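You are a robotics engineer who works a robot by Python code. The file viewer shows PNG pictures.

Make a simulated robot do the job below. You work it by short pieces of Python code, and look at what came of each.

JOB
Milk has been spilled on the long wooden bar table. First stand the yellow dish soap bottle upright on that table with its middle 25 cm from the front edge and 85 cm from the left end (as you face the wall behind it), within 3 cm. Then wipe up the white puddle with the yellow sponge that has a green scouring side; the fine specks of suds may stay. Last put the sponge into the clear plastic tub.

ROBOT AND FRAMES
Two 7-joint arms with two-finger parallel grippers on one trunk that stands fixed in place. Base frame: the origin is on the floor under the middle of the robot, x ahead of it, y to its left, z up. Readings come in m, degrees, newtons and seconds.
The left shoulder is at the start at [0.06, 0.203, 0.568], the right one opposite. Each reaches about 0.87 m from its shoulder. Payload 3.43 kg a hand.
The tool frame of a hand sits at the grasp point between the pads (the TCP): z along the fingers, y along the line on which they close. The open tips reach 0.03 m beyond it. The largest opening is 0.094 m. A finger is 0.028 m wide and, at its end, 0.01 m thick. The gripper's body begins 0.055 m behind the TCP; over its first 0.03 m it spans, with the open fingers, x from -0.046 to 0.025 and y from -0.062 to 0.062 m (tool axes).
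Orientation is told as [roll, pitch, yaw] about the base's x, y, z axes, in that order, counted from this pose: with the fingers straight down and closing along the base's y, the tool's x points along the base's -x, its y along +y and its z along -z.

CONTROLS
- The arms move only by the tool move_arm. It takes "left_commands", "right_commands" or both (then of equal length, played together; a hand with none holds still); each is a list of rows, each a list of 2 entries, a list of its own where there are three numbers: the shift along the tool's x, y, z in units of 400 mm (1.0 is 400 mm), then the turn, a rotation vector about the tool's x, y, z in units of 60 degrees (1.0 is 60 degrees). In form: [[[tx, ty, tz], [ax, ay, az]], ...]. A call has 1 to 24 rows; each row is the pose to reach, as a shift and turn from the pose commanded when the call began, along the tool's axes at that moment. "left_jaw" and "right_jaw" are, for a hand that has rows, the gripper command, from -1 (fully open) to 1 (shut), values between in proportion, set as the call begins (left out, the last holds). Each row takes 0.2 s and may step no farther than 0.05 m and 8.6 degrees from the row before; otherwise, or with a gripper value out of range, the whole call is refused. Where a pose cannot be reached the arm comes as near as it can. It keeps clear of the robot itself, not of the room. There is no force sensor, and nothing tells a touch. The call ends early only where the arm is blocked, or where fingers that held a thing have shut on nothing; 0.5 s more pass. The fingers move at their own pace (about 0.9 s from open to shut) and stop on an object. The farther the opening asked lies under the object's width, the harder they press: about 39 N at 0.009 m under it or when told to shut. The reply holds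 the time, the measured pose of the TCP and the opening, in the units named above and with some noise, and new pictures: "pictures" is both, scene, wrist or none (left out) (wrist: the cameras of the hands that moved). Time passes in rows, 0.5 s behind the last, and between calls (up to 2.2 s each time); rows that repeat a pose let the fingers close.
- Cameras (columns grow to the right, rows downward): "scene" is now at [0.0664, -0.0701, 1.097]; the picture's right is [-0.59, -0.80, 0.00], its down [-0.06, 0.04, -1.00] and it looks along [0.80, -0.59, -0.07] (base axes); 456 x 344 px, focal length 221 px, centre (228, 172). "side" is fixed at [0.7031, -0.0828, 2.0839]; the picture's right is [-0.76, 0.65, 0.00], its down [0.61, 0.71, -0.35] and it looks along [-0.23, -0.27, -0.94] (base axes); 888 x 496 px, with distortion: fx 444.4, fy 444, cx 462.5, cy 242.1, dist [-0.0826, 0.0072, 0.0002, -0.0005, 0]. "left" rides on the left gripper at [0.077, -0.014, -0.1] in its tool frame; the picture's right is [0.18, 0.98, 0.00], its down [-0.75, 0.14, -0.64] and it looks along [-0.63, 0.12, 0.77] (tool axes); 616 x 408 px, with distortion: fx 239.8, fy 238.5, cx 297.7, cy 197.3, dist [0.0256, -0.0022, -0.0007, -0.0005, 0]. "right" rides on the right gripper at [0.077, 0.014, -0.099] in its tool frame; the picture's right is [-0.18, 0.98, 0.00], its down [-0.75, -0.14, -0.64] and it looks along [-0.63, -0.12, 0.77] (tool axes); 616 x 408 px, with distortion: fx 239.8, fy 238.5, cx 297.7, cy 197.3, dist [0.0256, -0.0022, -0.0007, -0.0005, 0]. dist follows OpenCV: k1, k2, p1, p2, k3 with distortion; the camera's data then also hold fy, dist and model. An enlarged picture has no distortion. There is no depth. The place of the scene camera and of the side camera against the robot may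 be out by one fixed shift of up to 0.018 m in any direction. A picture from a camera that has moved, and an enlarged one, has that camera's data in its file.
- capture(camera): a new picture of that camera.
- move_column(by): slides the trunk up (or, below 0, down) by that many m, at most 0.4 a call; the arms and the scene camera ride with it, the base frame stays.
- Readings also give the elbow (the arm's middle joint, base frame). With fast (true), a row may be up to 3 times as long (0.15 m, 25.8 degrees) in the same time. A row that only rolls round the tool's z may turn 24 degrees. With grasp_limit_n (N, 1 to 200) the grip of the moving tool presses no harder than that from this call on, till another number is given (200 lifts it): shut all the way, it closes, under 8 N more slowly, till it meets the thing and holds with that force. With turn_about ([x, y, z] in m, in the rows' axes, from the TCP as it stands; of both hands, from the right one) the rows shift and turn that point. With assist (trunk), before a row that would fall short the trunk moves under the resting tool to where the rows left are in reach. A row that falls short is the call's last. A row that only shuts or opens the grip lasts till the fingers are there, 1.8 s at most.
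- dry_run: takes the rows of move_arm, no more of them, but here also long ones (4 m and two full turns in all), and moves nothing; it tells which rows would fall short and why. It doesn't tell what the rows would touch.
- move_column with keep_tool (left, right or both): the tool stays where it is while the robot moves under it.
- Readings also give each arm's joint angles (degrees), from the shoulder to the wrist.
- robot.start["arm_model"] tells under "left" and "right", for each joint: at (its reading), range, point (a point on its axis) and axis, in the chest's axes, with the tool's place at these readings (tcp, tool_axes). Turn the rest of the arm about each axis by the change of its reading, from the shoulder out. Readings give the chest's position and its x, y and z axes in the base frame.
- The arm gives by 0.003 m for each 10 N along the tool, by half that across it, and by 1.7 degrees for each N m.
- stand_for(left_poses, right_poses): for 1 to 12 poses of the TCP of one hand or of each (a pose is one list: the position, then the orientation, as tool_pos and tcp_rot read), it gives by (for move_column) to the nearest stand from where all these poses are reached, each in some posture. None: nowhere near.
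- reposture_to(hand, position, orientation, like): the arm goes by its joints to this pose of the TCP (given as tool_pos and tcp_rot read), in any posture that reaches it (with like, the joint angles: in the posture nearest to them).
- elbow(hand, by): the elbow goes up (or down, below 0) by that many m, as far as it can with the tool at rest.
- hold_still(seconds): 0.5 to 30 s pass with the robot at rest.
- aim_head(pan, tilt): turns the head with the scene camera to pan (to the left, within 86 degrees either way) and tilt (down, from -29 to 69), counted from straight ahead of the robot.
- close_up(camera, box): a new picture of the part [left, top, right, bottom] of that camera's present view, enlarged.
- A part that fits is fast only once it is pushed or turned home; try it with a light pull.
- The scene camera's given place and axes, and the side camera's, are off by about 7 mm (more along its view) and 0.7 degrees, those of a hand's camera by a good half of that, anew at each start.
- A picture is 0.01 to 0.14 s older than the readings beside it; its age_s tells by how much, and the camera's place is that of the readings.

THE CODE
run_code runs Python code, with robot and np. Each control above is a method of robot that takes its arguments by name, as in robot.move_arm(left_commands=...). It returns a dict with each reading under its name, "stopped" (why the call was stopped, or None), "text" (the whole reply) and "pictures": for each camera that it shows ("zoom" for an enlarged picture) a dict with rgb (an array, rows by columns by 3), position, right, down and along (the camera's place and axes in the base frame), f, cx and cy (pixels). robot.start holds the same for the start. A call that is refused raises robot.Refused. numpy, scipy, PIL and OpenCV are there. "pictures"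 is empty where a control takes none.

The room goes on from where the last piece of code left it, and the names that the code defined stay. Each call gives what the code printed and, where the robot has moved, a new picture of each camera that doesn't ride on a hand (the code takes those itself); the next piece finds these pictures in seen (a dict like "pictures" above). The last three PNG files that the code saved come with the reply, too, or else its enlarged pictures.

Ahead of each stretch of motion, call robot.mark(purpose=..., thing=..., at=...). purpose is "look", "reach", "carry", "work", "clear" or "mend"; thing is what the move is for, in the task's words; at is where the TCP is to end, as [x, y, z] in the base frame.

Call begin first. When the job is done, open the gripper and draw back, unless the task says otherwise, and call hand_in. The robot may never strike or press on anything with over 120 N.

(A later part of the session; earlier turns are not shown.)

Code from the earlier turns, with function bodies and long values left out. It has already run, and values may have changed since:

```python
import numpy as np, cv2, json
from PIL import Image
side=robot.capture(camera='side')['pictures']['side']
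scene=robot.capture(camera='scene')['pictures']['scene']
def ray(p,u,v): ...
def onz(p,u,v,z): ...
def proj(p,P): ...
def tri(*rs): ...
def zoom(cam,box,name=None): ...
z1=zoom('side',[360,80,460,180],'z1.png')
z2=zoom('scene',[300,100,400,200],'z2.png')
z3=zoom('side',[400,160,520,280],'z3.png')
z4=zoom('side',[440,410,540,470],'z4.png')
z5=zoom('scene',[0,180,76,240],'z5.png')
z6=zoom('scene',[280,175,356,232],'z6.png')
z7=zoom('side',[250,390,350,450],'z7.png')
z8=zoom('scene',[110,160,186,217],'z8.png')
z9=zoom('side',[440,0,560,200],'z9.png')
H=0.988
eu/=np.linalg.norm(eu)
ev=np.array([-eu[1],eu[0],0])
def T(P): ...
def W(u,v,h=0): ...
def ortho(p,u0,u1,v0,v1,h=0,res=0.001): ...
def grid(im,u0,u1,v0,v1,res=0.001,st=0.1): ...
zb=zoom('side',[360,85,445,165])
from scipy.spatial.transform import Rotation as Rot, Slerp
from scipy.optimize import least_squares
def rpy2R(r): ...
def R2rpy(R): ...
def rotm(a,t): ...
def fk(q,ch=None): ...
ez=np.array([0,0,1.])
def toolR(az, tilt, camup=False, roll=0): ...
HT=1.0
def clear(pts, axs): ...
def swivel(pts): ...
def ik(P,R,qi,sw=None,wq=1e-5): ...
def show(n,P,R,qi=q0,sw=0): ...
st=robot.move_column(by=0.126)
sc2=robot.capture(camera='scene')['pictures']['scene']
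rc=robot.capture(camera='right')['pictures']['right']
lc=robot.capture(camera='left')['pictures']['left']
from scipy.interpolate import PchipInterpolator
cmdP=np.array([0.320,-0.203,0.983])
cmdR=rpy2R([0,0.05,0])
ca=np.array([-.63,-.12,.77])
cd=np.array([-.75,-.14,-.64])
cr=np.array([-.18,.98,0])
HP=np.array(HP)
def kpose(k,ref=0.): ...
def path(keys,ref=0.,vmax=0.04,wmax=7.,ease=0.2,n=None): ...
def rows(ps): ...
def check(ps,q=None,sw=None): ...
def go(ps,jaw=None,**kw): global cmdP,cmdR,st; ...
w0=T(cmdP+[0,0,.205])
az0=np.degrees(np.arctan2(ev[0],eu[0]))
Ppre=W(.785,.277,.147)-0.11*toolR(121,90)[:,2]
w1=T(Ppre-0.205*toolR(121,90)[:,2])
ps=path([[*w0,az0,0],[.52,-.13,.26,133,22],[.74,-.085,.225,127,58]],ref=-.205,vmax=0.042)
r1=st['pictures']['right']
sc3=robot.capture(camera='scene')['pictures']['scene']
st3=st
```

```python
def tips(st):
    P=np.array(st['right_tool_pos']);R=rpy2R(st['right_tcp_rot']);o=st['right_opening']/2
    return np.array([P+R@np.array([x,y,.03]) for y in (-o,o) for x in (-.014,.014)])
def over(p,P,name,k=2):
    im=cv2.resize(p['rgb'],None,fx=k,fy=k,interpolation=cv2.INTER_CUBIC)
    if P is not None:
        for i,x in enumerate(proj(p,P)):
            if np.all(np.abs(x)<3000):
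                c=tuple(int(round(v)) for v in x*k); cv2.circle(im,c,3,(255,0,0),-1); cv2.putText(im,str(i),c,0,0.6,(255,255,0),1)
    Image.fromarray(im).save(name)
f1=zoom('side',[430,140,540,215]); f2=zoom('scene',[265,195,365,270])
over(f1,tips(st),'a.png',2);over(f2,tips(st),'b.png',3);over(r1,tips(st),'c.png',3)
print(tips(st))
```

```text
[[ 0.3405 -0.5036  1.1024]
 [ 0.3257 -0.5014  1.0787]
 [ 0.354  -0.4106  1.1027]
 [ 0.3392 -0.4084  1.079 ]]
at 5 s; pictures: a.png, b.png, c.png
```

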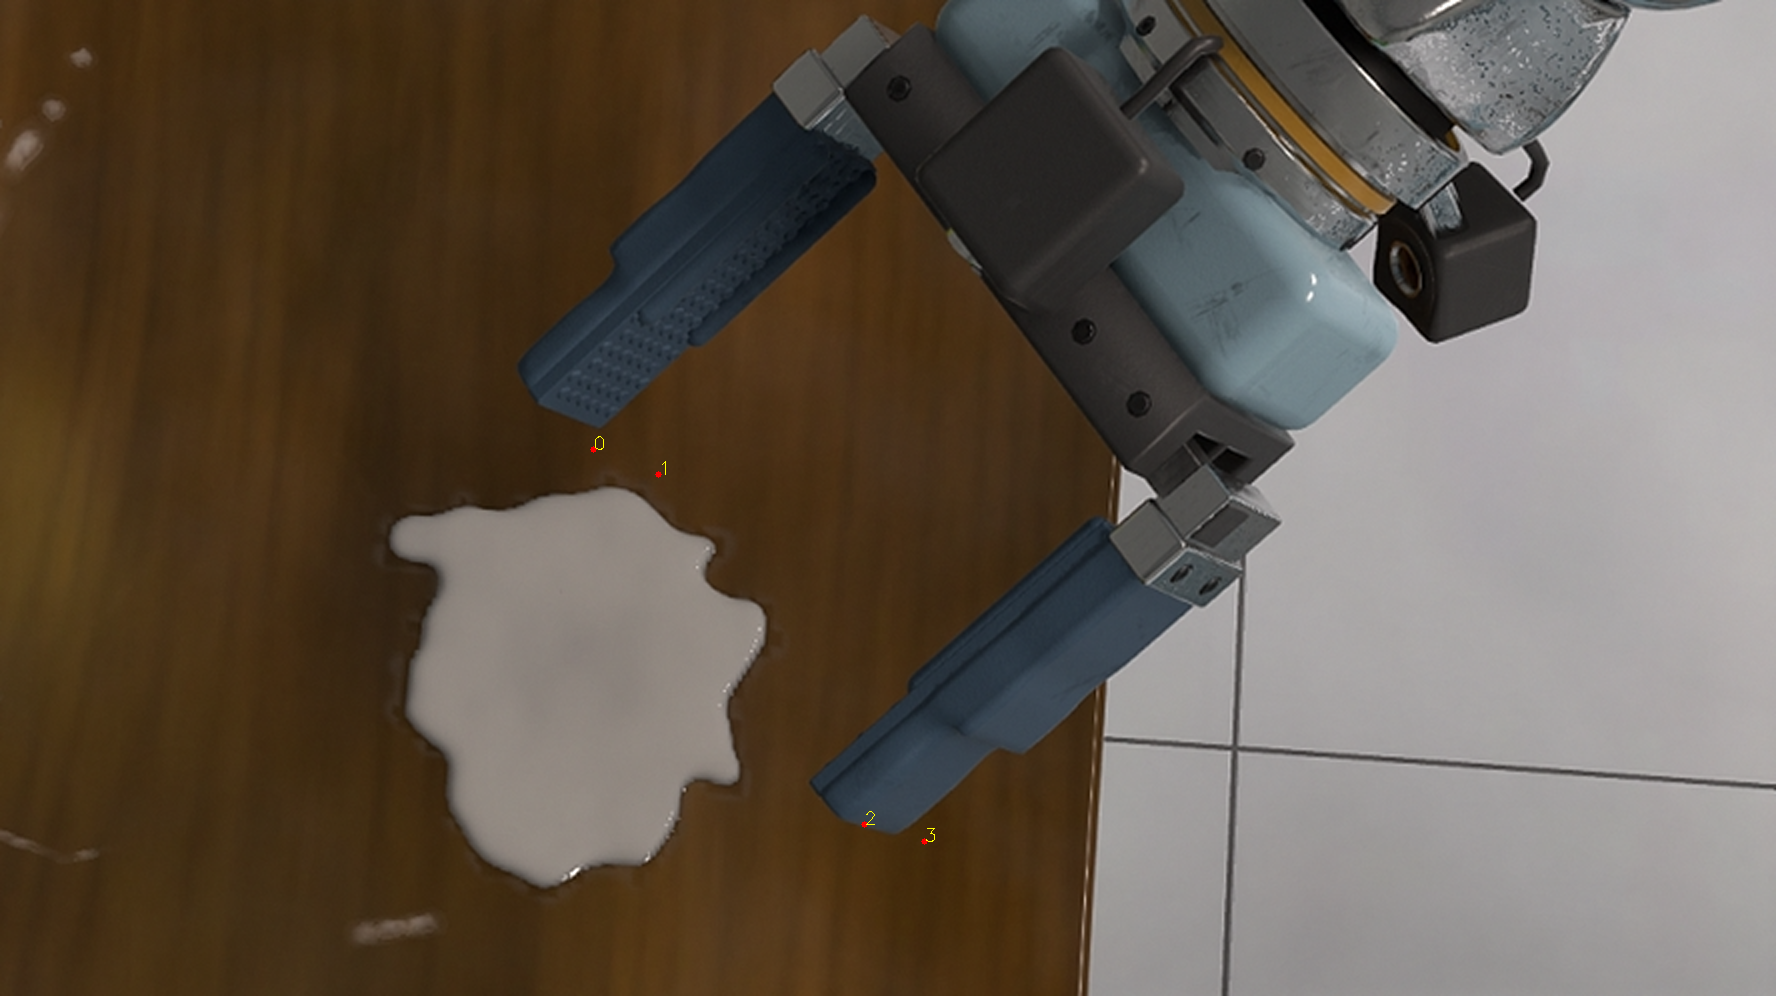

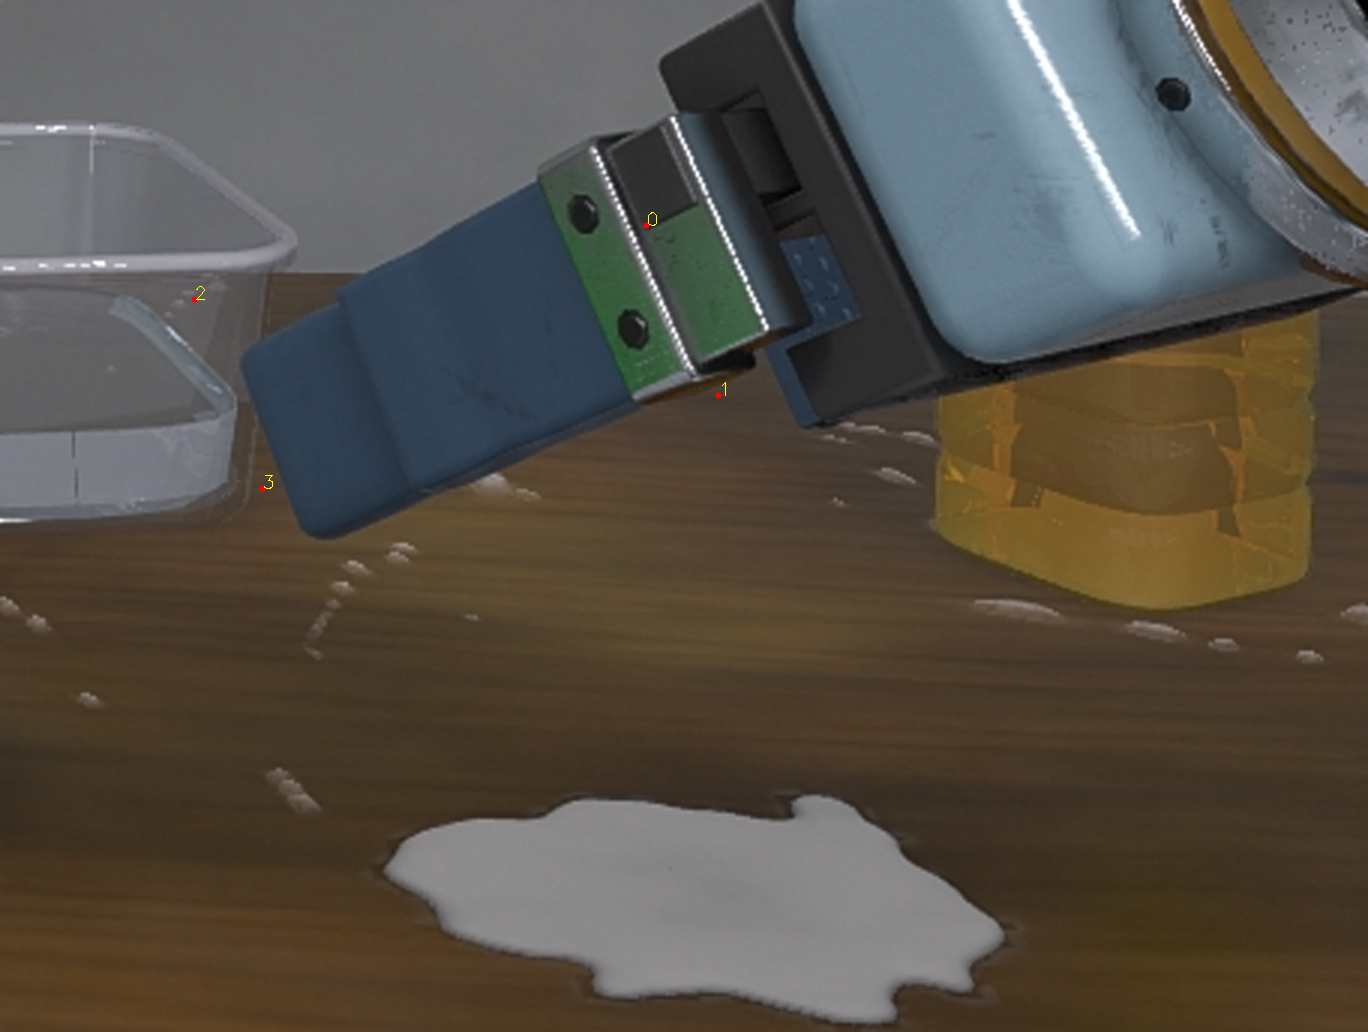

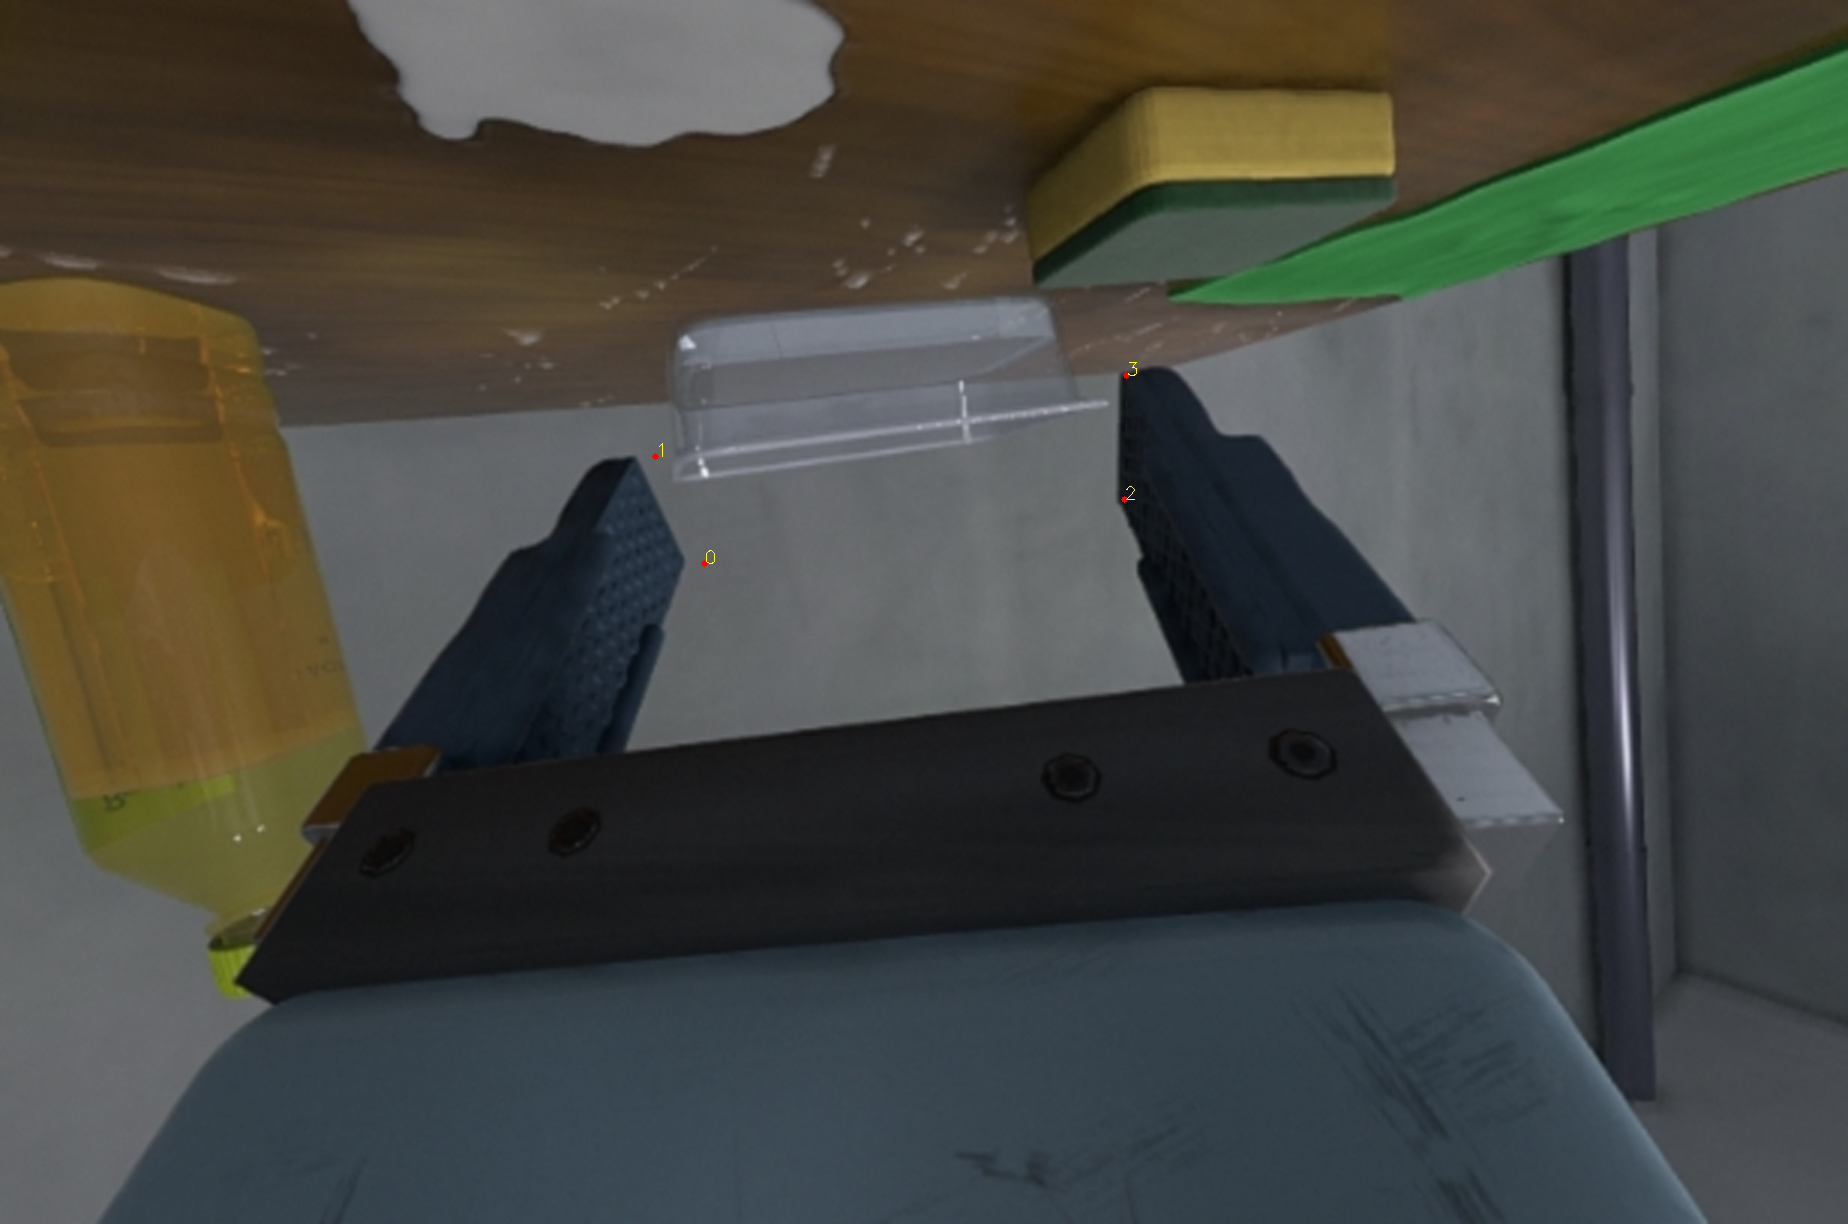

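```python
g1=zoom('scene',[200,220,276,277]); g2=zoom('scene',[208,188,294,252]); g3=zoom('side',[330,180,480,285])
over(g1,None,'a.png',3);over(g2,None,'b.png',3);over(g3,None,'c.png',2)
print(onz(f1,618,374,0),onz(side,503,352,0),onz(rc,321,40,0),onz(lc,489/1.5,240/1.5,0),onz(lc,760/1.5,86/1.5,0))
```

```text
[-0.1725 -0.7079  0.    ] [ 0.4012 -0.1476  0.    ] [ 0.3846 -0.1237  0.    ] [0.9548 0.4508 0.    ] [0.387  1.0173 0.    ]
at 5 s; pictures: a.png, b.png, c.png
```

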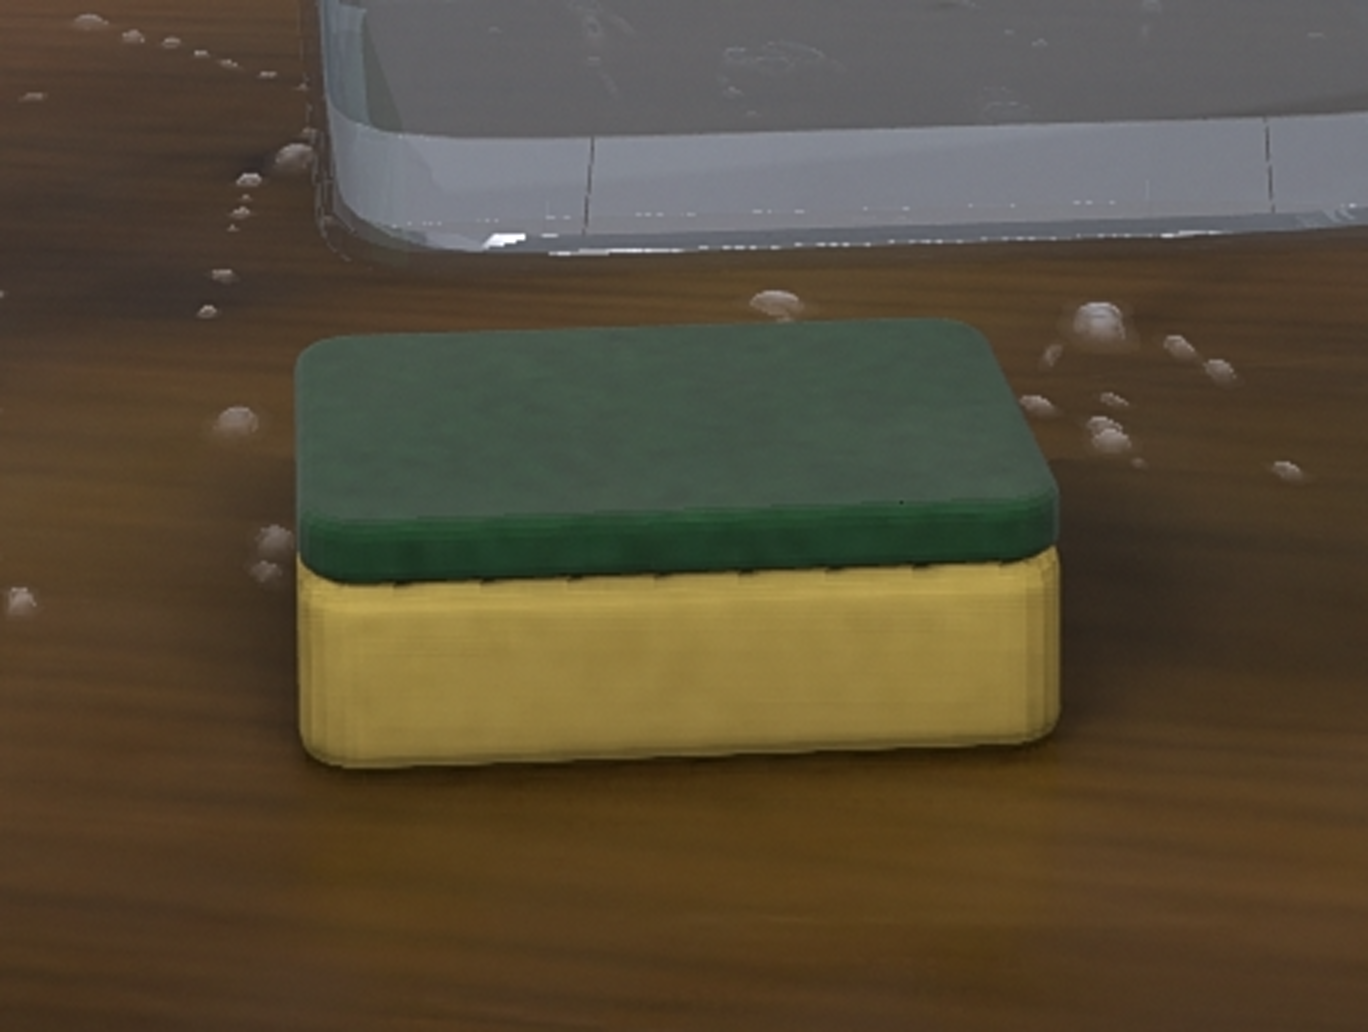

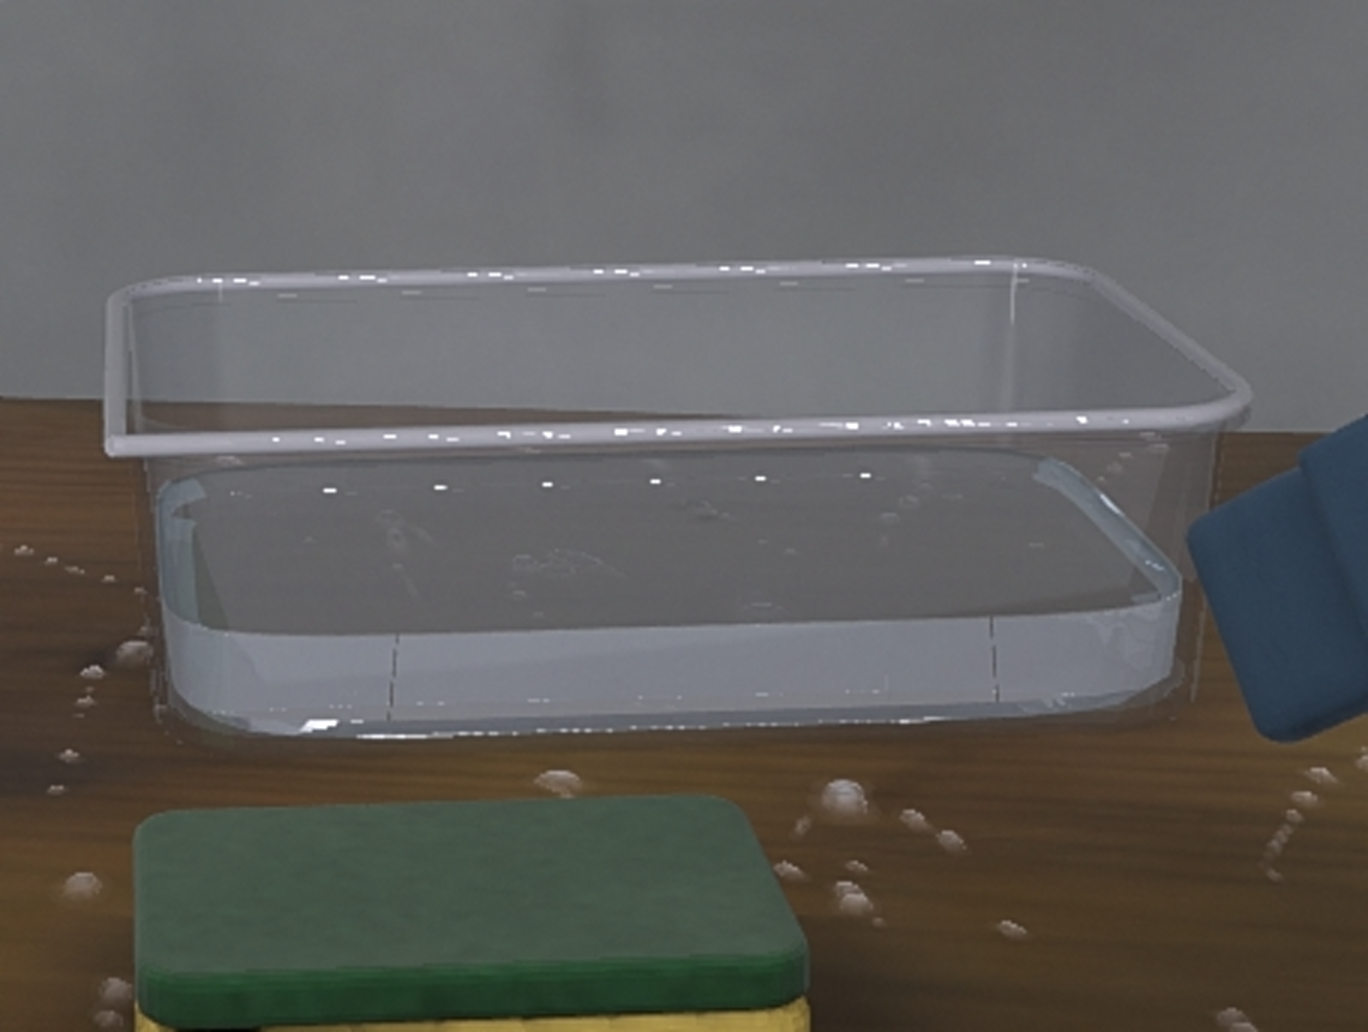

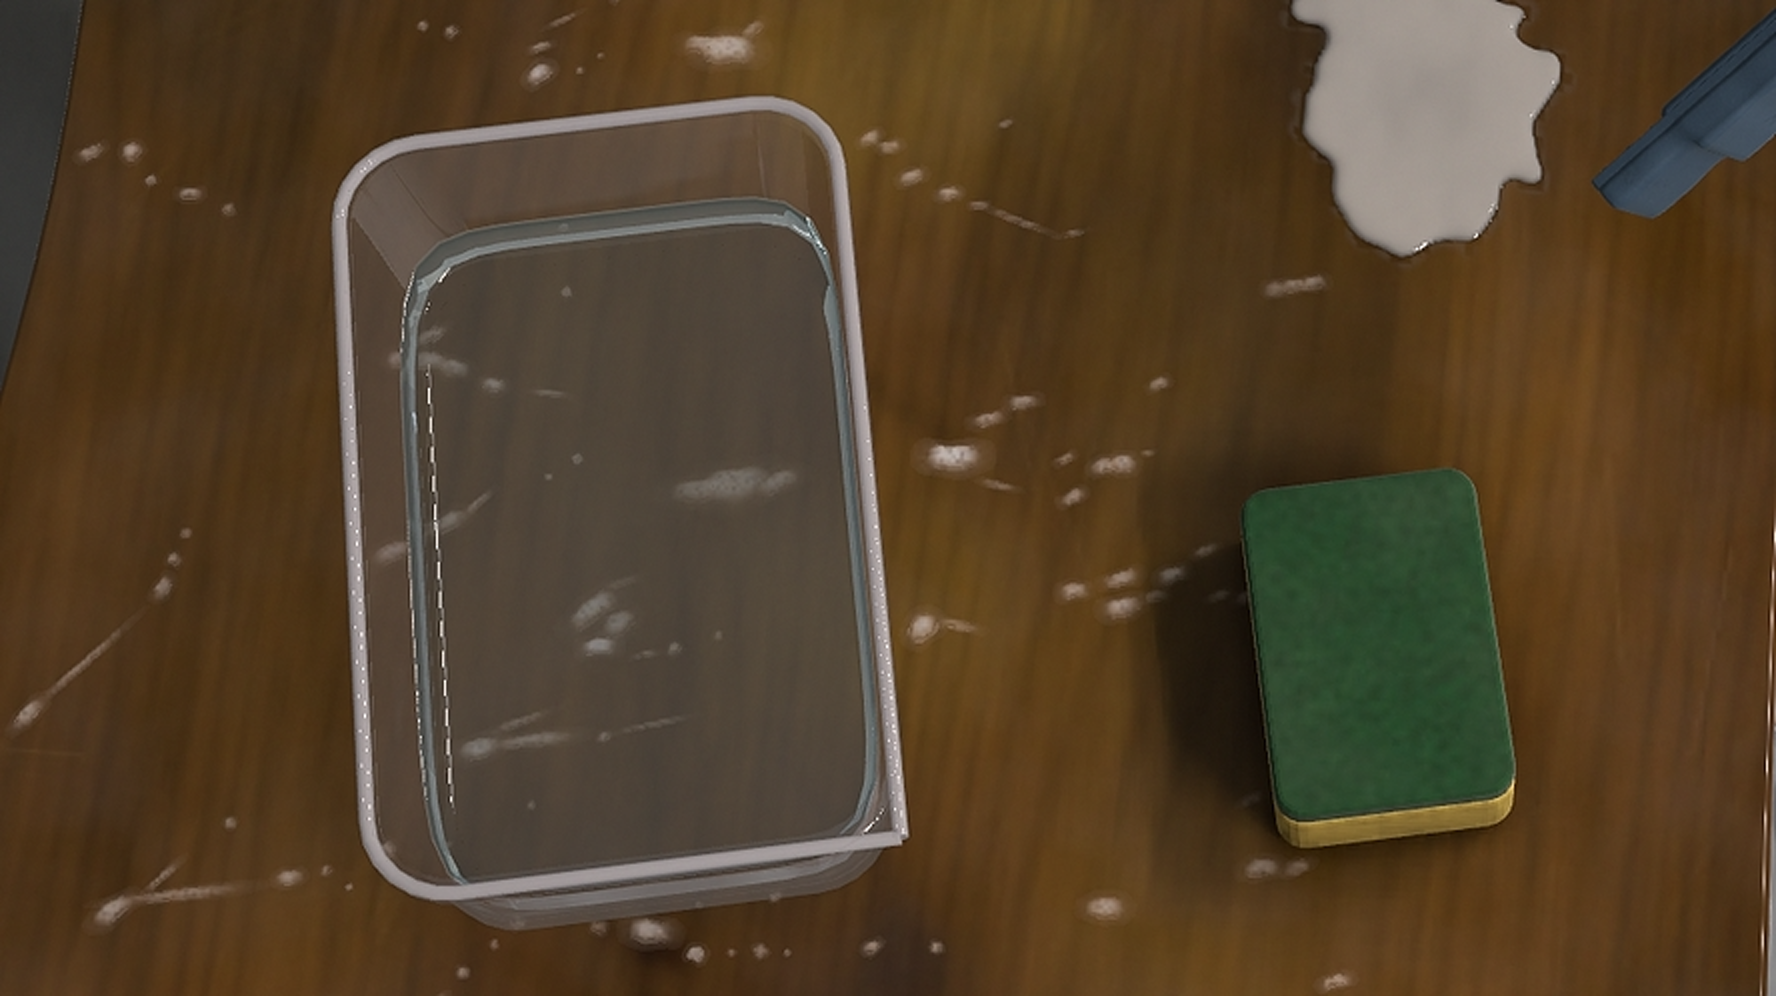

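```python
def corr(p,x):
    A=np.stack([p['right'],p['down'],p['along']],1)
    A2=A@Rot.from_rotvec(x[3:]).as_matrix()
    q=dict(p);q['position']=p['position']+A@x[:3];q['right'],q['down'],q['along']=A2.T
    return q
S,N,Rr='side','scene','right'
def o(c,p,u,v,k=1,sg=0.0012): return (c,p,u/k,v/k,sg)
P3=np.array(st3['right_tool_pos']);R3=rpy2R(st3['right_tcp_rot'])
tp=lambda x,y,z=.03:P3+R3@np.array([x,y,z])
feat={
 'pudL':('tab',0.0005,[o(S,f1,548,886,2),o(N,f2,385,868,3),o(Rr,r1,843,40,3,.002),o(N,z6,83,175)]),
 'pudF':('tab',0.0005,[o(S,f1,390,538,2),o(N,f2,815,795,3),o(Rr,r1,452,140,3)]),
 'spA':('tab',0.001,[o(S,f1,395,929,2),o(N,f2,291,790,3),o(Rr,r1,822,161,3),o(N,z6,41,157)]),
 'pudN':('tab',0.0005,[o(S,f1,738,778,2),o(N,f2,600,998,3)]),
 'pudR':('tab',0.0005,[o(S,f1,615,487,2),o(N,f2,1005,936,3)]),
 'sp2':('tab',0.001,[o(S,g3,718,48,2),o(Rr,r1,526,338,3),o(N,z6,128,92),o(N,f2,490,483,3)]),
 'sp3':('tab',0.002,[o(S,g3,952,457,2),o(Rr,r1,856,280,3),o(N,g1,1100,322,3)]),
 'sp4':('tab',0.001,[o(S,g3,1159,384,2),o(Rr,r1,865,223,3),o(N,g1,1286,469,3)]),
 'sp5':('tab',0.001,[o(S,g3,1104,908,2),o(N,g1,237,421,3)]),
 'sp6':('tab',0.001,[o(S,g3,1335,982,2),o(N,g1,20,600,3)]),
 'corner':('tab',-0.002,[o(S,z4,421,373,1,.002),o(N,z5,46,170,1,.002),o(N,sc3,39,803,3,.003)]),
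 'back':('tab',-0.001,[o(S,z7,220,372,1,.002),o(N,z8,163,136,1,.002),o(N,sc3,412,633,3,.004)]),
 'cap':('free',0,[o(S,z1,378,89),o(N,z2,229,46,1,.002),o(N,sc3,1047,476,3,.002)]),
 'rimc':('free',0,[o(S,g3,900,838,2),o(N,g2,114,445,3),o(Rr,r1,1104,403,3,.002)]),
 'floor':('floor',0,[o(S,side,503,352,1,.004),o(Rr,rc,321,40,1,.004)]),
 't0':('fix',tp(-.014,-.048),[o(S,f1,540,403,2),o(Rr,r1,685,563,3)]),
 't1':('fix',tp(.014,-.048),[o(S,f1,600,427,2),o(Rr,r1,636,456,3),o(N,f2,803,428,3,.002)]),
 't2':('fix',tp(-.014,.048),[o(S,f1,810,782,2),o(Rr,r1,1118,498,3)]),
 't3':('fix',tp(.014,.048),[o(Rr,r1,1120,373,3)]),
 'to':('fix',tp(0,.056),[o(N,f2,274,450,3,.002)]),
}
def bundle(feat):
    names=list(feat);x0=[0.]*21+[0.995];idx={}
    for n in names:
        k,a,ob=feat[n]
        if k!='fix':
            idx[n]=len(x0);x0+=list(tri(*[ray(p,u,v) for c,p,u,v,sg in ob])[0])
    loc={n:[np.stack([p['right'],p['down'],p['along']],1).T@ray(p,u,v)[1] for c,p,u,v,sg in feat[n][2]] for n in names}
    Aof=lambda p:np.stack([p['right'],p['down'],p['along']],1)
    def f(x,vb=False):
        X={S:x[0:6],N:x[6:12],Rr:x[12:18]};sh=x[18:21];r=[sh/.009]
        r+=[(X[S][:3]-Aof(side).T@sh)/[.004,.004,.007],X[S][3:]/.008,(X[N][:3]-Aof(scene).T@sh)/[.004,.004,.007],X[N][3:]/.008,X[Rr][:3]/[.0025,.0025,.004],X[Rr][3:]/.005]
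        for n in names:
            k,a,ob=feat[n];P=a if k=='fix' else x[idx[n]:idx[n]+3]
            if k=='tab':r.append([(P[2]-x[21]-a)/.0007])
            if k=='floor':r.append([P[2]/.001])
            es=[]
            for (c,p,u,v,sg),l in zip(ob,loc[n]):
                q=corr(p,X[c]);d=Aof(q)@l;e=np.cross(P-q['position'],d);r.append(e/sg);es.append(round(np.linalg.norm(e)*1000,1))
            if vb:print(n,P,es)
        return np.concatenate(r)
    so=least_squares(f,x0);f(so.x,True);x=so.x
    sd=np.sqrt(np.diag(np.linalg.inv(so.jac.T@so.jac)))
    print('H',x[21],sd[21],'shift',x[18:21]);print(x[:18].reshape(3,6))
    return {S:x[0:6],N:x[6:12],Rr:x[12:18]},x[21],{n:x[i:i+3] for n,i in idx.items()}
X,Hn,FP=bundle(feat)
```

```text
pudL [ 0.3729 -0.461   0.999 ] [np.float64(1.2), np.float64(1.8), np.float64(8.5), np.float64(0.3)]
pudF [ 0.3466 -0.5449  0.9994] [np.float64(0.3), np.float64(0.5), np.float64(0.7)]
spA [ 0.4036 -0.475   0.9996] [np.float64(0.2), np.float64(0.1), np.float64(0.3), np.float64(0.3)]
pudN [ 0.328  -0.4549  0.9991] [np.float64(0.7), np.float64(0.6)]
pudR [ 0.302  -0.5234  0.9989] [np.float64(0.3), np.float64(0.5)]
sp2 [ 0.4824 -0.643   0.9996] [np.float64(0.3), np.float64(0.6), np.float64(0.4), np.float64(0.5)]
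sp3 [ 0.5107 -0.4972  1.0003] [np.float64(0.5), np.float64(0.6), np.float64(0.6)]
sp4 [ 0.4526 -0.4767  0.9998] [np.float64(0.3), np.float64(0.7), np.float64(0.0)]
sp5 [ 0.5614 -0.3671  0.9995] [np.float64(0.1), np.float64(0.1)]
sp6 [ 0.5272 -0.3107  0.9995] [np.float64(0.2), np.float64(0.2)]
corner [0.7263 0.0477 0.9965] [np.float64(0.4), np.float64(0.4), np.float64(2.6)]
back [ 1.0785 -0.3043  0.9976] [np.float64(0.1), np.float64(0.8), np.float64(2.6)]
cap [ 0.3685 -0.7009  1.2224] [np.float64(0.1), np.float64(0.2), np.float64(0.4)]
rimc [ 0.5978 -0.3984  1.0627] [np.float64(0.1), np.float64(0.3), np.float64(1.0)]
floor [ 0.3909 -0.1228 -0.    ] [np.float64(3.5), np.float64(3.5)]
t0 [ 0.3403 -0.5046  1.1024] [np.float64(0.8), np.float64(0.2)]
t1 [ 0.3256 -0.5024  1.0787] [np.float64(0.2), np.float64(0.5), np.float64(0.4)]
t2 [ 0.3541 -0.4096  1.1027] [np.float64(0.2), np.float64(0.6)]
t3 [ 0.3394 -0.4074  1.079 ] [np.float64(0.7)]
to [ 0.3479 -0.4006  1.0909] [np.float64(1.1)]
H 0.9985560785560829 0.0009212908332425022 shift [0.0043 0.0093 0.0056]
[[ 0.0017  0.0073 -0.0067 -0.0017  0.0082 -0.003 ]
 [-0.0122 -0.0071 -0.0073  0.0043 -0.003   0.0109]
 [ 0.0022 -0.0005  0.0026 -0.0019  0.0017  0.    ]]
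at 5 s; pictures: none, as the robot has not moved
```

```python
feat['pudL'][2].pop(2)
import io,contextlib
with contextlib.redirect_stdout(io.StringIO()): X,Hn,FP=bundle(feat)
print(Hn,X)
cs=lambda p:corr(p,X[S]); cn=lambda p:corr(p,X[N]); crr=lambda p:corr(p,X[Rr])
H=HT=Hn
Fp=np.array([onz(cs(z4),424,360,H),onz(cs(z4),440,200,H),onz(cs(z3),599,490,H),onz(cs(f1),1084/2,990/2,H),onz(cs(f1),1116/2,470/2,H),onz(cs(z3),622,20,H),onz(cs(z9),466,160,H),onz(cs(z9),470,30,H)])
Lp=np.array([onz(cs(z4),410,373,H),onz(cs(z4),0,340,H),onz(cs(z7),880,428,H),onz(cs(z7),235,373,H)])
eu=np.linalg.svd(Fp-Fp.mean(0))[2][0]; eu*=-np.sign(eu[0]); ev=np.array([-eu[1],eu[0],0]); print(eu)
C=eu*(Lp@eu).mean()+ev*(Fp@ev).mean()+ez*H; print(C)
print([T(x)[:2] for x in Fp]);print([T(x)[:2] for x in Lp])
print('cap',T(FP['cap']),'rim corner',T(FP['rimc']))
print('bottle base edge',T(onz(cs(zb),470,449,H)),T(onz(cs(zb),530,423,H)))
print('sponge front bottom',T(onz(cn(g1),350/3,768/3,H)),T(onz(cn(g1),1015/3,743/3,H)))
print('sponge top corners',[ (T(a[0]),a[1]) for a in (tri(ray(cs(g3),1516/2,792/2),ray(cn(g1),298/3,522/3)),tri(ray(cs(g3),1473/2,466/2),ray(cn(g1),1066/3,498/3)),tri(ray(cs(g3),1240/2,494/2),ray(cn(g1),975/3,316/3)),tri(ray(cs(g3),1278/2,823/2),ray(cn(g1),296/3,337/3)))])
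hr=FP['rimc'][2]
print('rim',[T(onz(cs(g3),u/2,v/2,hr)) for u,v in ((900,838),(840,180),(750,103),(420,141),(340,220),(367,820),(450,893))])
Image.fromarray(grid(ortho(cs(g3),.38,.66,.2,.42,hr-H,0.0003),.38,.66,.2,.42,0.0003,0.02)).save('a.png')
Image.fromarray(grid(ortho(cs(z3),.40,.74,.03,.2,0.0,0.0003),.40,.74,.03,.2,0.0003,0.02)).save('b.png')
Image.fromarray(grid(ortho(cs(zb),.72,.86,.21,.35,0.148,0.0002),.72,.86,.21,.35,0.0002,0.02)).save('c.png')
print(T(cmdP))
```

```text
0.9987404977551313 {'side': array([ 0.0023,  0.0074, -0.0067, -0.0015,  0.0075, -0.0027]), 'scene': array([-0.0123, -0.0076, -0.0071,  0.0038, -0.0027,  0.0109]), 'right': array([ 0.0024, -0.0006,  0.0015, -0.0031,  0.0015, -0.0003])}
[-0.7096 -0.7046  0.    ]
[0.7271 0.0483 0.9987]
[array([ 0.0044, -0.0002]), array([ 0.0462, -0.0024]), array([0.4193, 0.0004]), array([0.5968, 0.0024]), array([0.7175, 0.0016]), array([0.751 , 0.0017]), array([ 1.1267, -0.0036]), array([1.352 , 0.0001])]
[array([0.0007, 0.0035]), array([0.0001, 0.1201]), array([-0.0003,  0.301 ]), array([-0.0005,  0.4933])]
cap [0.7824 0.2791 0.224 ] rim corner [0.4065 0.2261 0.0642]
bottle base edge [0.7533 0.2757 0.    ] [0.7695 0.2496 0.    ]
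sponge front bottom [0.4478 0.0752 0.    ] [0.5284 0.0925 0.    ]
sponge top corners [(array([0.4424, 0.07  , 0.0327]), [0.0005, 0.0005]), (array([0.5344, 0.0883, 0.0331]), [0.0004, 0.0004]), (array([0.5212, 0.1509, 0.0322]), [0.0002, 0.0002]), (array([0.429 , 0.1322, 0.0318]), [0.0006, 0.0006])]
rim [array([0.4065, 0.2262, 0.0642]), array([0.5908, 0.2656, 0.0642]), array([0.612 , 0.2931, 0.0642]), array([0.5931, 0.381 , 0.0642]), array([0.5677, 0.3986, 0.0642]), array([0.4002, 0.3628, 0.0642]), array([0.3827, 0.3385, 0.0642])]
[0.6457 0.0668 0.1056]
at 5 s; pictures: a.png, b.png, c.png
```

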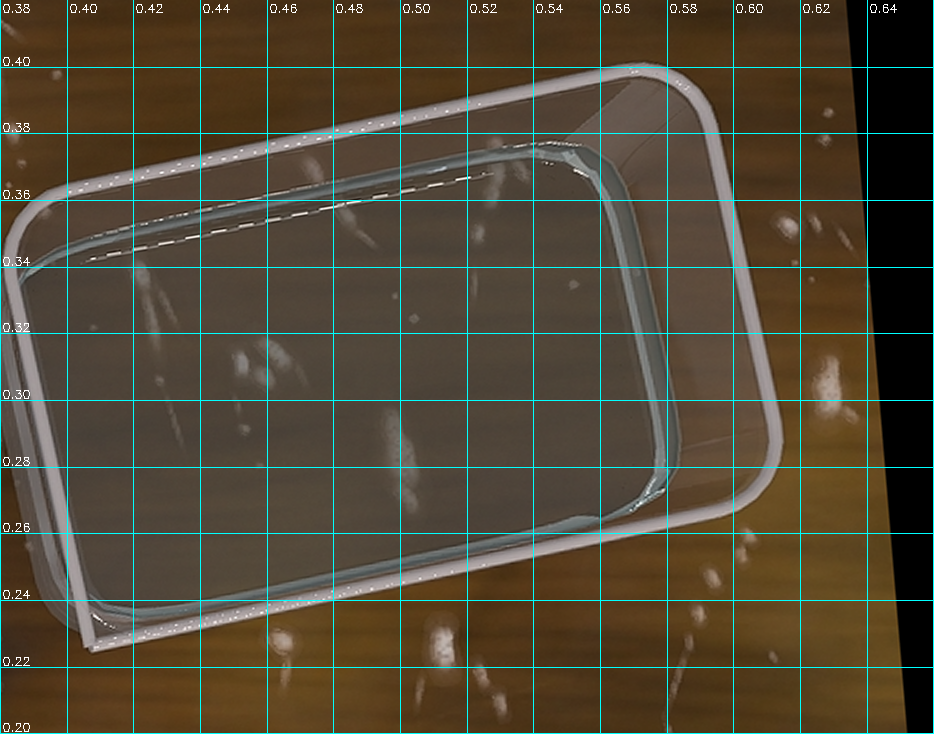

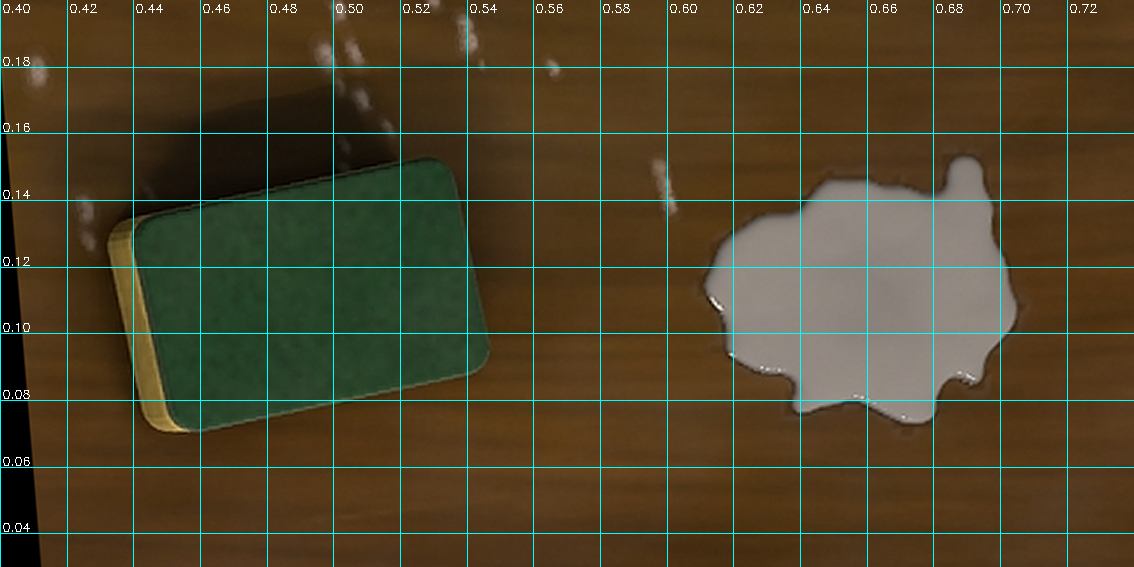

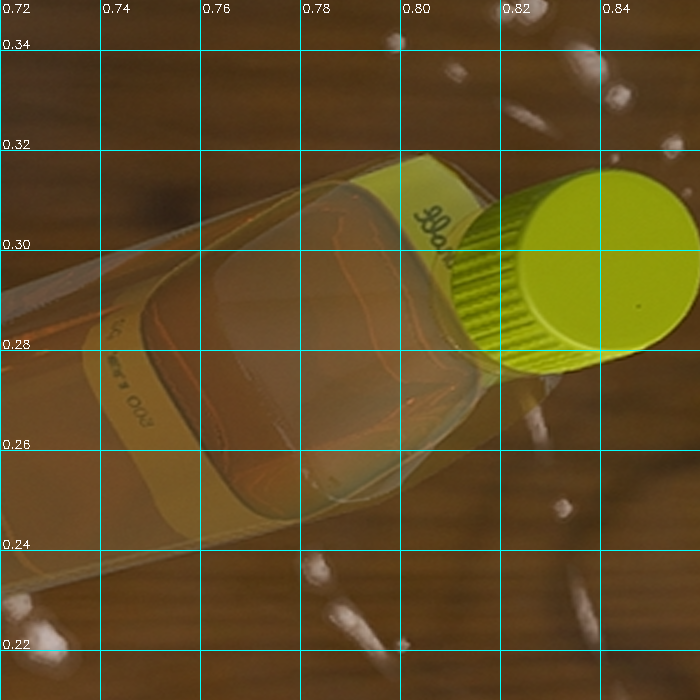

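```python
Bc=np.array([.781,.279]); hb=0.135
def hd(az): return np.array([np.cos(np.radians(az)),np.sin(np.radians(az))])
def curkey():
    z=cmdR[:,2];y=cmdR[:,1]
    az=(np.degrees(np.arctan2(y@ev,y@eu))-90)%360
    return [*T(cmdP),az,np.degrees(np.arccos(-z[2]))]
print(curkey())
ps=path([curkey(),[.77,.125,.138,123,79],[*(Bc-.105*hd(121)),.138,121,89],[*(Bc-.06*hd(121)),hb,121,90],[*(Bc-.004*hd(121)),hb,121,90]],vmax=0.03)
q=check(ps)
for P,R in ps:
    d=np.array([T(P+R@np.array([0,y,.03]))[:2]-Bc for y in (-.057,-.047,.047,.057)])
    l=np.abs(np.stack([d@hd(121),d@hd(31)],1))-.03
    print(np.round(np.linalg.norm(np.maximum(l,0),axis=1).min(),3),end=' ')
print(robot.dry_run(right_commands=rows(ps))['text'])
ps2=path([[*(Bc-.004*hd(121)),hb,121,90],[*(Bc-.004*hd(121)+[.006,-.003]),hb+.014,118,90],[.822,.26,hb+.022,108,90],[*(np.array([.85,.25])-.004*hd(102)),hb+.01,102,90],[*(np.array([.85,.25])-.004*hd(102)),hb,102,90]],vmax=0.018,wmax=5)
_=check(ps2,q)
```

```text
[np.float64(0.6456993131832659), np.float64(0.06676081230873275), np.float64(0.10562605307706163), np.float64(127.09895438929865), np.float64(57.99999999999999)]
0 [0.658 0.07  0.11 ] [  4 -27  -7  73 -10  69 -18] e 0.000 0.0 arm 0.213 sw 64 d 0.573 | tip 0.083 body 0.116 cam 0.080
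1 [0.68  0.077 0.118] [  2 -28 -10  73  -9  66 -20] e 0.000 0.0 arm 0.209 sw 67 d 0.575 | tip 0.092 body 0.120 cam 0.077
2 [0.706 0.088 0.127] [ -1 -29 -15  71  -7  63 -23] e 0.000 0.0 arm 0.202 sw 70 d 0.579 | tip 0.103 body 0.124 cam 0.073
3 [0.731 0.101 0.133] [ -4 -30 -20  70  -6  60 -26] e 0.000 0.0 arm 0.192 sw 72 d 0.583 | tip 0.111 body 0.126 cam 0.063
4 [0.756 0.116 0.137] [ -8 -31 -25  69  -4  58 -30] e 0.000 0.0 arm 0.179 sw 74 d 0.587 | tip 0.117 body 0.126 cam 0.055
5 [0.78  0.132 0.138] [-13 -31 -31  67  -3  55 -33] e 0.000 0.0 arm 0.162 sw 76 d 0.590 | tip 0.119 body 0.122 cam 0.047
6 [0.804 0.148 0.138] [-19 -32 -36  65  -2  52 -36] e 0.000 0.0 arm 0.145 sw 77 d 0.596 | tip 0.121 body 0.119 cam 0.040
7 [0.826 0.168 0.138] [-25 -32 -42  61  -1  51 -40] e 0.000 0.0 arm 0.126 sw 79 d 0.605 | tip 0.123 body 0.116 cam 0.033
8 [0.834 0.194 0.138] [-34 -31 -49  57  -1  50 -42] e 0.000 0.0 arm 0.105 sw 79 d 0.615 | tip 0.123 body 0.114 cam 0.029
9 [0.818 0.219 0.135] [-39 -29 -53  56  -1  47 -42] e 0.000 0.0 arm 0.090 sw 76 d 0.617 | tip 0.121 body 0.110 cam 0.025
10 [0.803 0.243 0.135] [-46 -27 -60  53  -1  46 -42] e 0.000 0.0 arm 0.078 sw 74 d 0.624 | tip 0.121 body 0.110 cam 0.024
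11 [0.79  0.264 0.135] [-55 -26 -66  49  -2  46 -42] e 0.000 0.0 arm 0.066 sw 73 d 0.631 | tip 0.121 body 0.110 cam 0.024
12 [0.783 0.276 0.135] [-60 -25 -71  46  -3  46 -41] e 0.000 0.0 arm 0.059 sw 72 d 0.636 | tip 0.121 body 0.110 cam 0.024
0.14 0.121 0.1 0.082 0.068 0.065 0.063 0.058 0.043 0.02 0.017 0.017 0.017 every row is in reach
0 [0.785 0.275 0.141] [-60 -24 -71  45  -3  47 -40] e 0.000 0.0 arm 0.064 sw 72 d 0.638 | tip 0.127 body 0.116 cam 0.031
1 [0.792 0.271 0.151] [-58 -23 -71  45  -4  45 -38] e 0.000 0.0 arm 0.075 sw 69 d 0.638 | tip 0.137 body 0.126 cam 0.040
2 [0.804 0.267 0.155] [-51 -21 -68  47  -4  42 -36] e 0.000 0.0 arm 0.087 sw 66 d 0.635 | tip 0.141 body 0.130 cam 0.044
3 [0.818 0.261 0.157] [-45 -21 -65  49  -4  40 -34] e 0.000 0.0 arm 0.097 sw 63 d 0.631 | tip 0.143 body 0.132 cam 0.046
4 [0.832 0.255 0.156] [-38 -21 -61  52  -5  37 -33] e 0.000 0.0 arm 0.104 sw 61 d 0.625 | tip 0.142 body 0.131 cam 0.045
5 [0.845 0.249 0.151] [-32 -21 -57  55  -6  35 -31] e 0.000 0.0 arm 0.108 sw 60 d 0.619 | tip 0.137 body 0.126 cam 0.041
6 [0.851 0.246 0.142] [-28 -23 -55  59  -7  32 -31] e 0.000 0.0 arm 0.105 sw 60 d 0.610 | tip 0.128 body 0.117 cam 0.031
7 [0.851 0.246 0.135] [-27 -23 -54  61  -7  31 -31] e 0.000 0.0 arm 0.101 sw 61 d 0.606 | tip 0.121 body 0.110 cam 0.024
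at 5 s; pictures: scene, side
```

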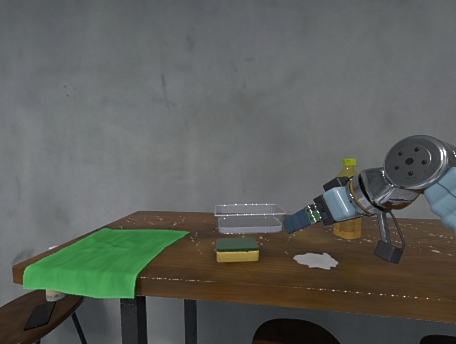

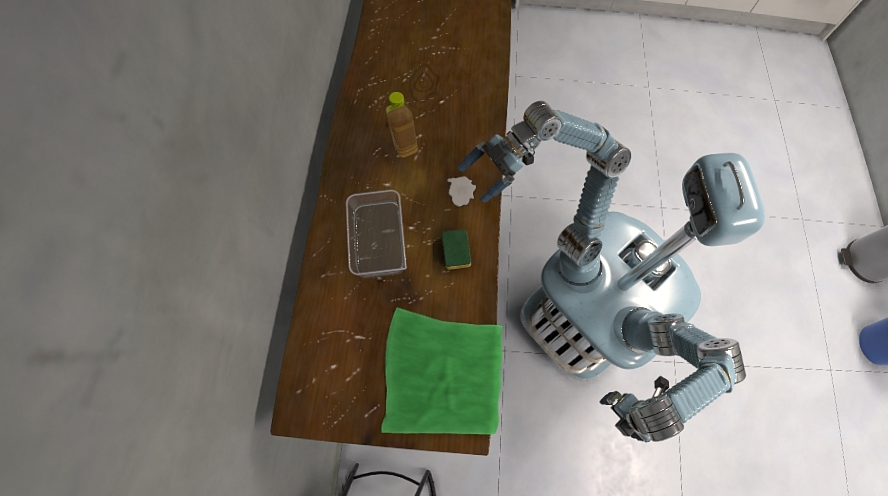

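```python
hb=0.14
Tg=np.array([.85,.25]); Sc=np.array([.482,.1105]); Saz=192; Tc=np.array([.497,.314])
def plan_all(ts=50):
    g=[*(Bc-.006*hd(121)),hb,121,90]; pl=[*(Tg-.006*hd(105)),hb,105,90]
    sg=[*(Sc-.014*hd(Saz)),.039,Saz,ts]
    A=path([curkey(),[.77,.125,.14,123,79],[*(Bc-.105*hd(121)),hb,121,89],[*(Bc-.06*hd(121)),hb,121,90],g],vmax=0.03)
    B=path([g,[g[0]+.006,g[1]-.003,hb+.014,119,90],[.822,.258,hb+.022,110,90],[pl[0],pl[1],hb+.01,105,90],pl],vmax=0.018,wmax=5)
    Cc=path([pl,[*(Tg-.06*hd(105)),hb,105,90],[*(Tg-.10*hd(105)),hb,106,88],[.74,.09,.12,130,70],[.58,.10,.09,170,58],[sg[0]+.005,sg[1],.072,Saz,ts+6],sg])
    D=path([sg,[sg[0]+.01,sg[1],.055,Saz-8,ts],[.56,.10,.06,130,ts],[.57,.1,.037,105,ts],[.75,.1,.037,105,ts]])
    E=path([[.62,.1,.037,105,ts],[.6,.12,.11,104,ts+3],[.53,.24,.125,102,62],[*(Tc-.014*hd(102)),.115,102,68],[*(Tc-.014*hd(102)),.06,102,57]])
    return A,B,Cc,D,E
qc=np.array(st['right_joint angles'])
for sw in (None,40,20,0):
    q=qc if sw is None else ik(cmdP,cmdR,qc,sw,1e-6)[0]
    print('SW',sw,q.round(),'elbow',fk(q)[2][3])
    for nm,pp in zip('ABCDE',plan_all()):
        out=[]
        for P,R in pp:
            q,e,ea,c,sv,d=ik(P,R,q,None,1e-4);out.append([e,ea,c,sv,d,q[5]])
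        out=np.array(out);print('  ',nm,len(pp),'err %.4f %.1f clr %.3f swend %.0f dmax %.3f q6max %.0f'%(out[:,0].max(),out[:,1].max(),out[:,2].min(),out[-1,3],out[:,4].max(),out[:,5].max()),q.round())
```

```text
SW None [  5. -26.  -4.  72. -11.  71. -16.] elbow [-0.0579 -0.3064  1.0009]
   A 13 err 0.0000 0.0 clr 0.062 swend 73 dmax 0.638 q6max 69 [-61. -25. -71.  45.  -3.  48. -41.]
   B 7 err 0.0000 0.0 clr 0.066 swend 64 dmax 0.643 q6max 49 [-32. -24. -56.  57.  -6.  35. -34.]
   C 19 err 0.0000 0.0 clr 0.072 swend 21 dmax 0.659 q6max 115 [ 12.  13. -17.  39.  39. 110. -70.]
   D 19 err 0.0000 0.0 clr 0.087 swend 49 dmax 0.647 q6max 109 [ 19. -28. -11.  81. -16.  65. -11.]
   E 11 err 0.0000 0.0 clr 0.061 swend 44 dmax 0.651 q6max 72 [ 19.  19.  25.  38. -51.  67.  17.]
SW 40 [ 34. -26.   3.  73.  12.  71. -31.] elbow [-0.0373 -0.2502  1.0212]
   A 13 err 0.0000 0.0 clr 0.082 swend 43 dmax 0.638 q6max 69 [-57. -14. -96.  45.  34.  51. -56.]
   B 7 err 0.0000 0.0 clr 0.085 swend 39 dmax 0.643 q6max 51 [-13. -14. -61.  57.  33.  38. -54.]
   C 19 err 0.0000 0.0 clr 0.072 swend 21 dmax 0.659 q6max 115 [ 12.  13. -17.  39.  39. 110. -70.]
   D 19 err 0.0000 0.0 clr 0.087 swend 49 dmax 0.647 q6max 109 [ 19. -28. -11.  81. -15.  65. -11.]
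   E 11 err 0.0000 0.0 clr 0.061 swend 44 dmax 0.651 q6max 72 [ 20.  19.  25.  38. -51.  67.  17.]
SW 20 [ 59. -27.   9.  73.  31.  75. -43.] elbow [ 0.0008 -0.208   1.0335]
   A 13 err 0.0000 0.0 clr 0.088 swend 3 dmax 0.638 q6max 74 [ 43.   6. -31.  45.  76.  63. -66.]
   B 7 err 0.0000 0.0 clr 0.090 swend 12 dmax 0.643 q6max 63 [ 41.  -4. -31.  57.  65.  48. -67.]
   C 19 err 0.0000 0.0 clr 0.068 swend 29 dmax 0.659 q6max 113 [ 25.  12.   4.  39.  32. 109. -67.]
   D 19 err 0.0000 0.0 clr 0.083 swend 35 dmax 0.647 q6max 108 [ 37. -27.  -5.  81.  -1.  64. -21.]
   E 11 err 0.0000 0.0 clr 0.045 swend 57 dmax 0.651 q6max 71 [ 29.  21.  47.  38. -64.  71.  20.]
SW 0 [ 80. -30.  13.  73.  47.  82. -51.] elbow [ 0.0451 -0.182   1.0377]
   A 13 err 0.0000 0.0 clr 0.089 swend 9 dmax 0.638 q6max 81 [ 64.   5.  -5.  45.  71.  61. -66.]
   B 7 err 0.0000 0.0 clr 0.091 swend 8 dmax 0.643 q6max 61 [ 66.  -4.  -9.  57.  69.  50. -68.]
   C 19 err 0.0000 0.0 clr 0.062 swend 38 dmax 0.659 q6max 111 [ 36.  13.  23.  39.  25. 107. -65.]
   D 19 err 0.0000 0.0 clr 0.078 swend 22 dmax 0.647 q6max 106 [ 55. -27.   1.  81.  13.  65. -31.]
   E 11 err 0.0250 5.7 clr 0.110 swend -8 dmax 0.633 q6max 68 [129. -22.  90.  61.   7.  44.  -2.]
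at 5 s; pictures: none, as the robot has not moved
```

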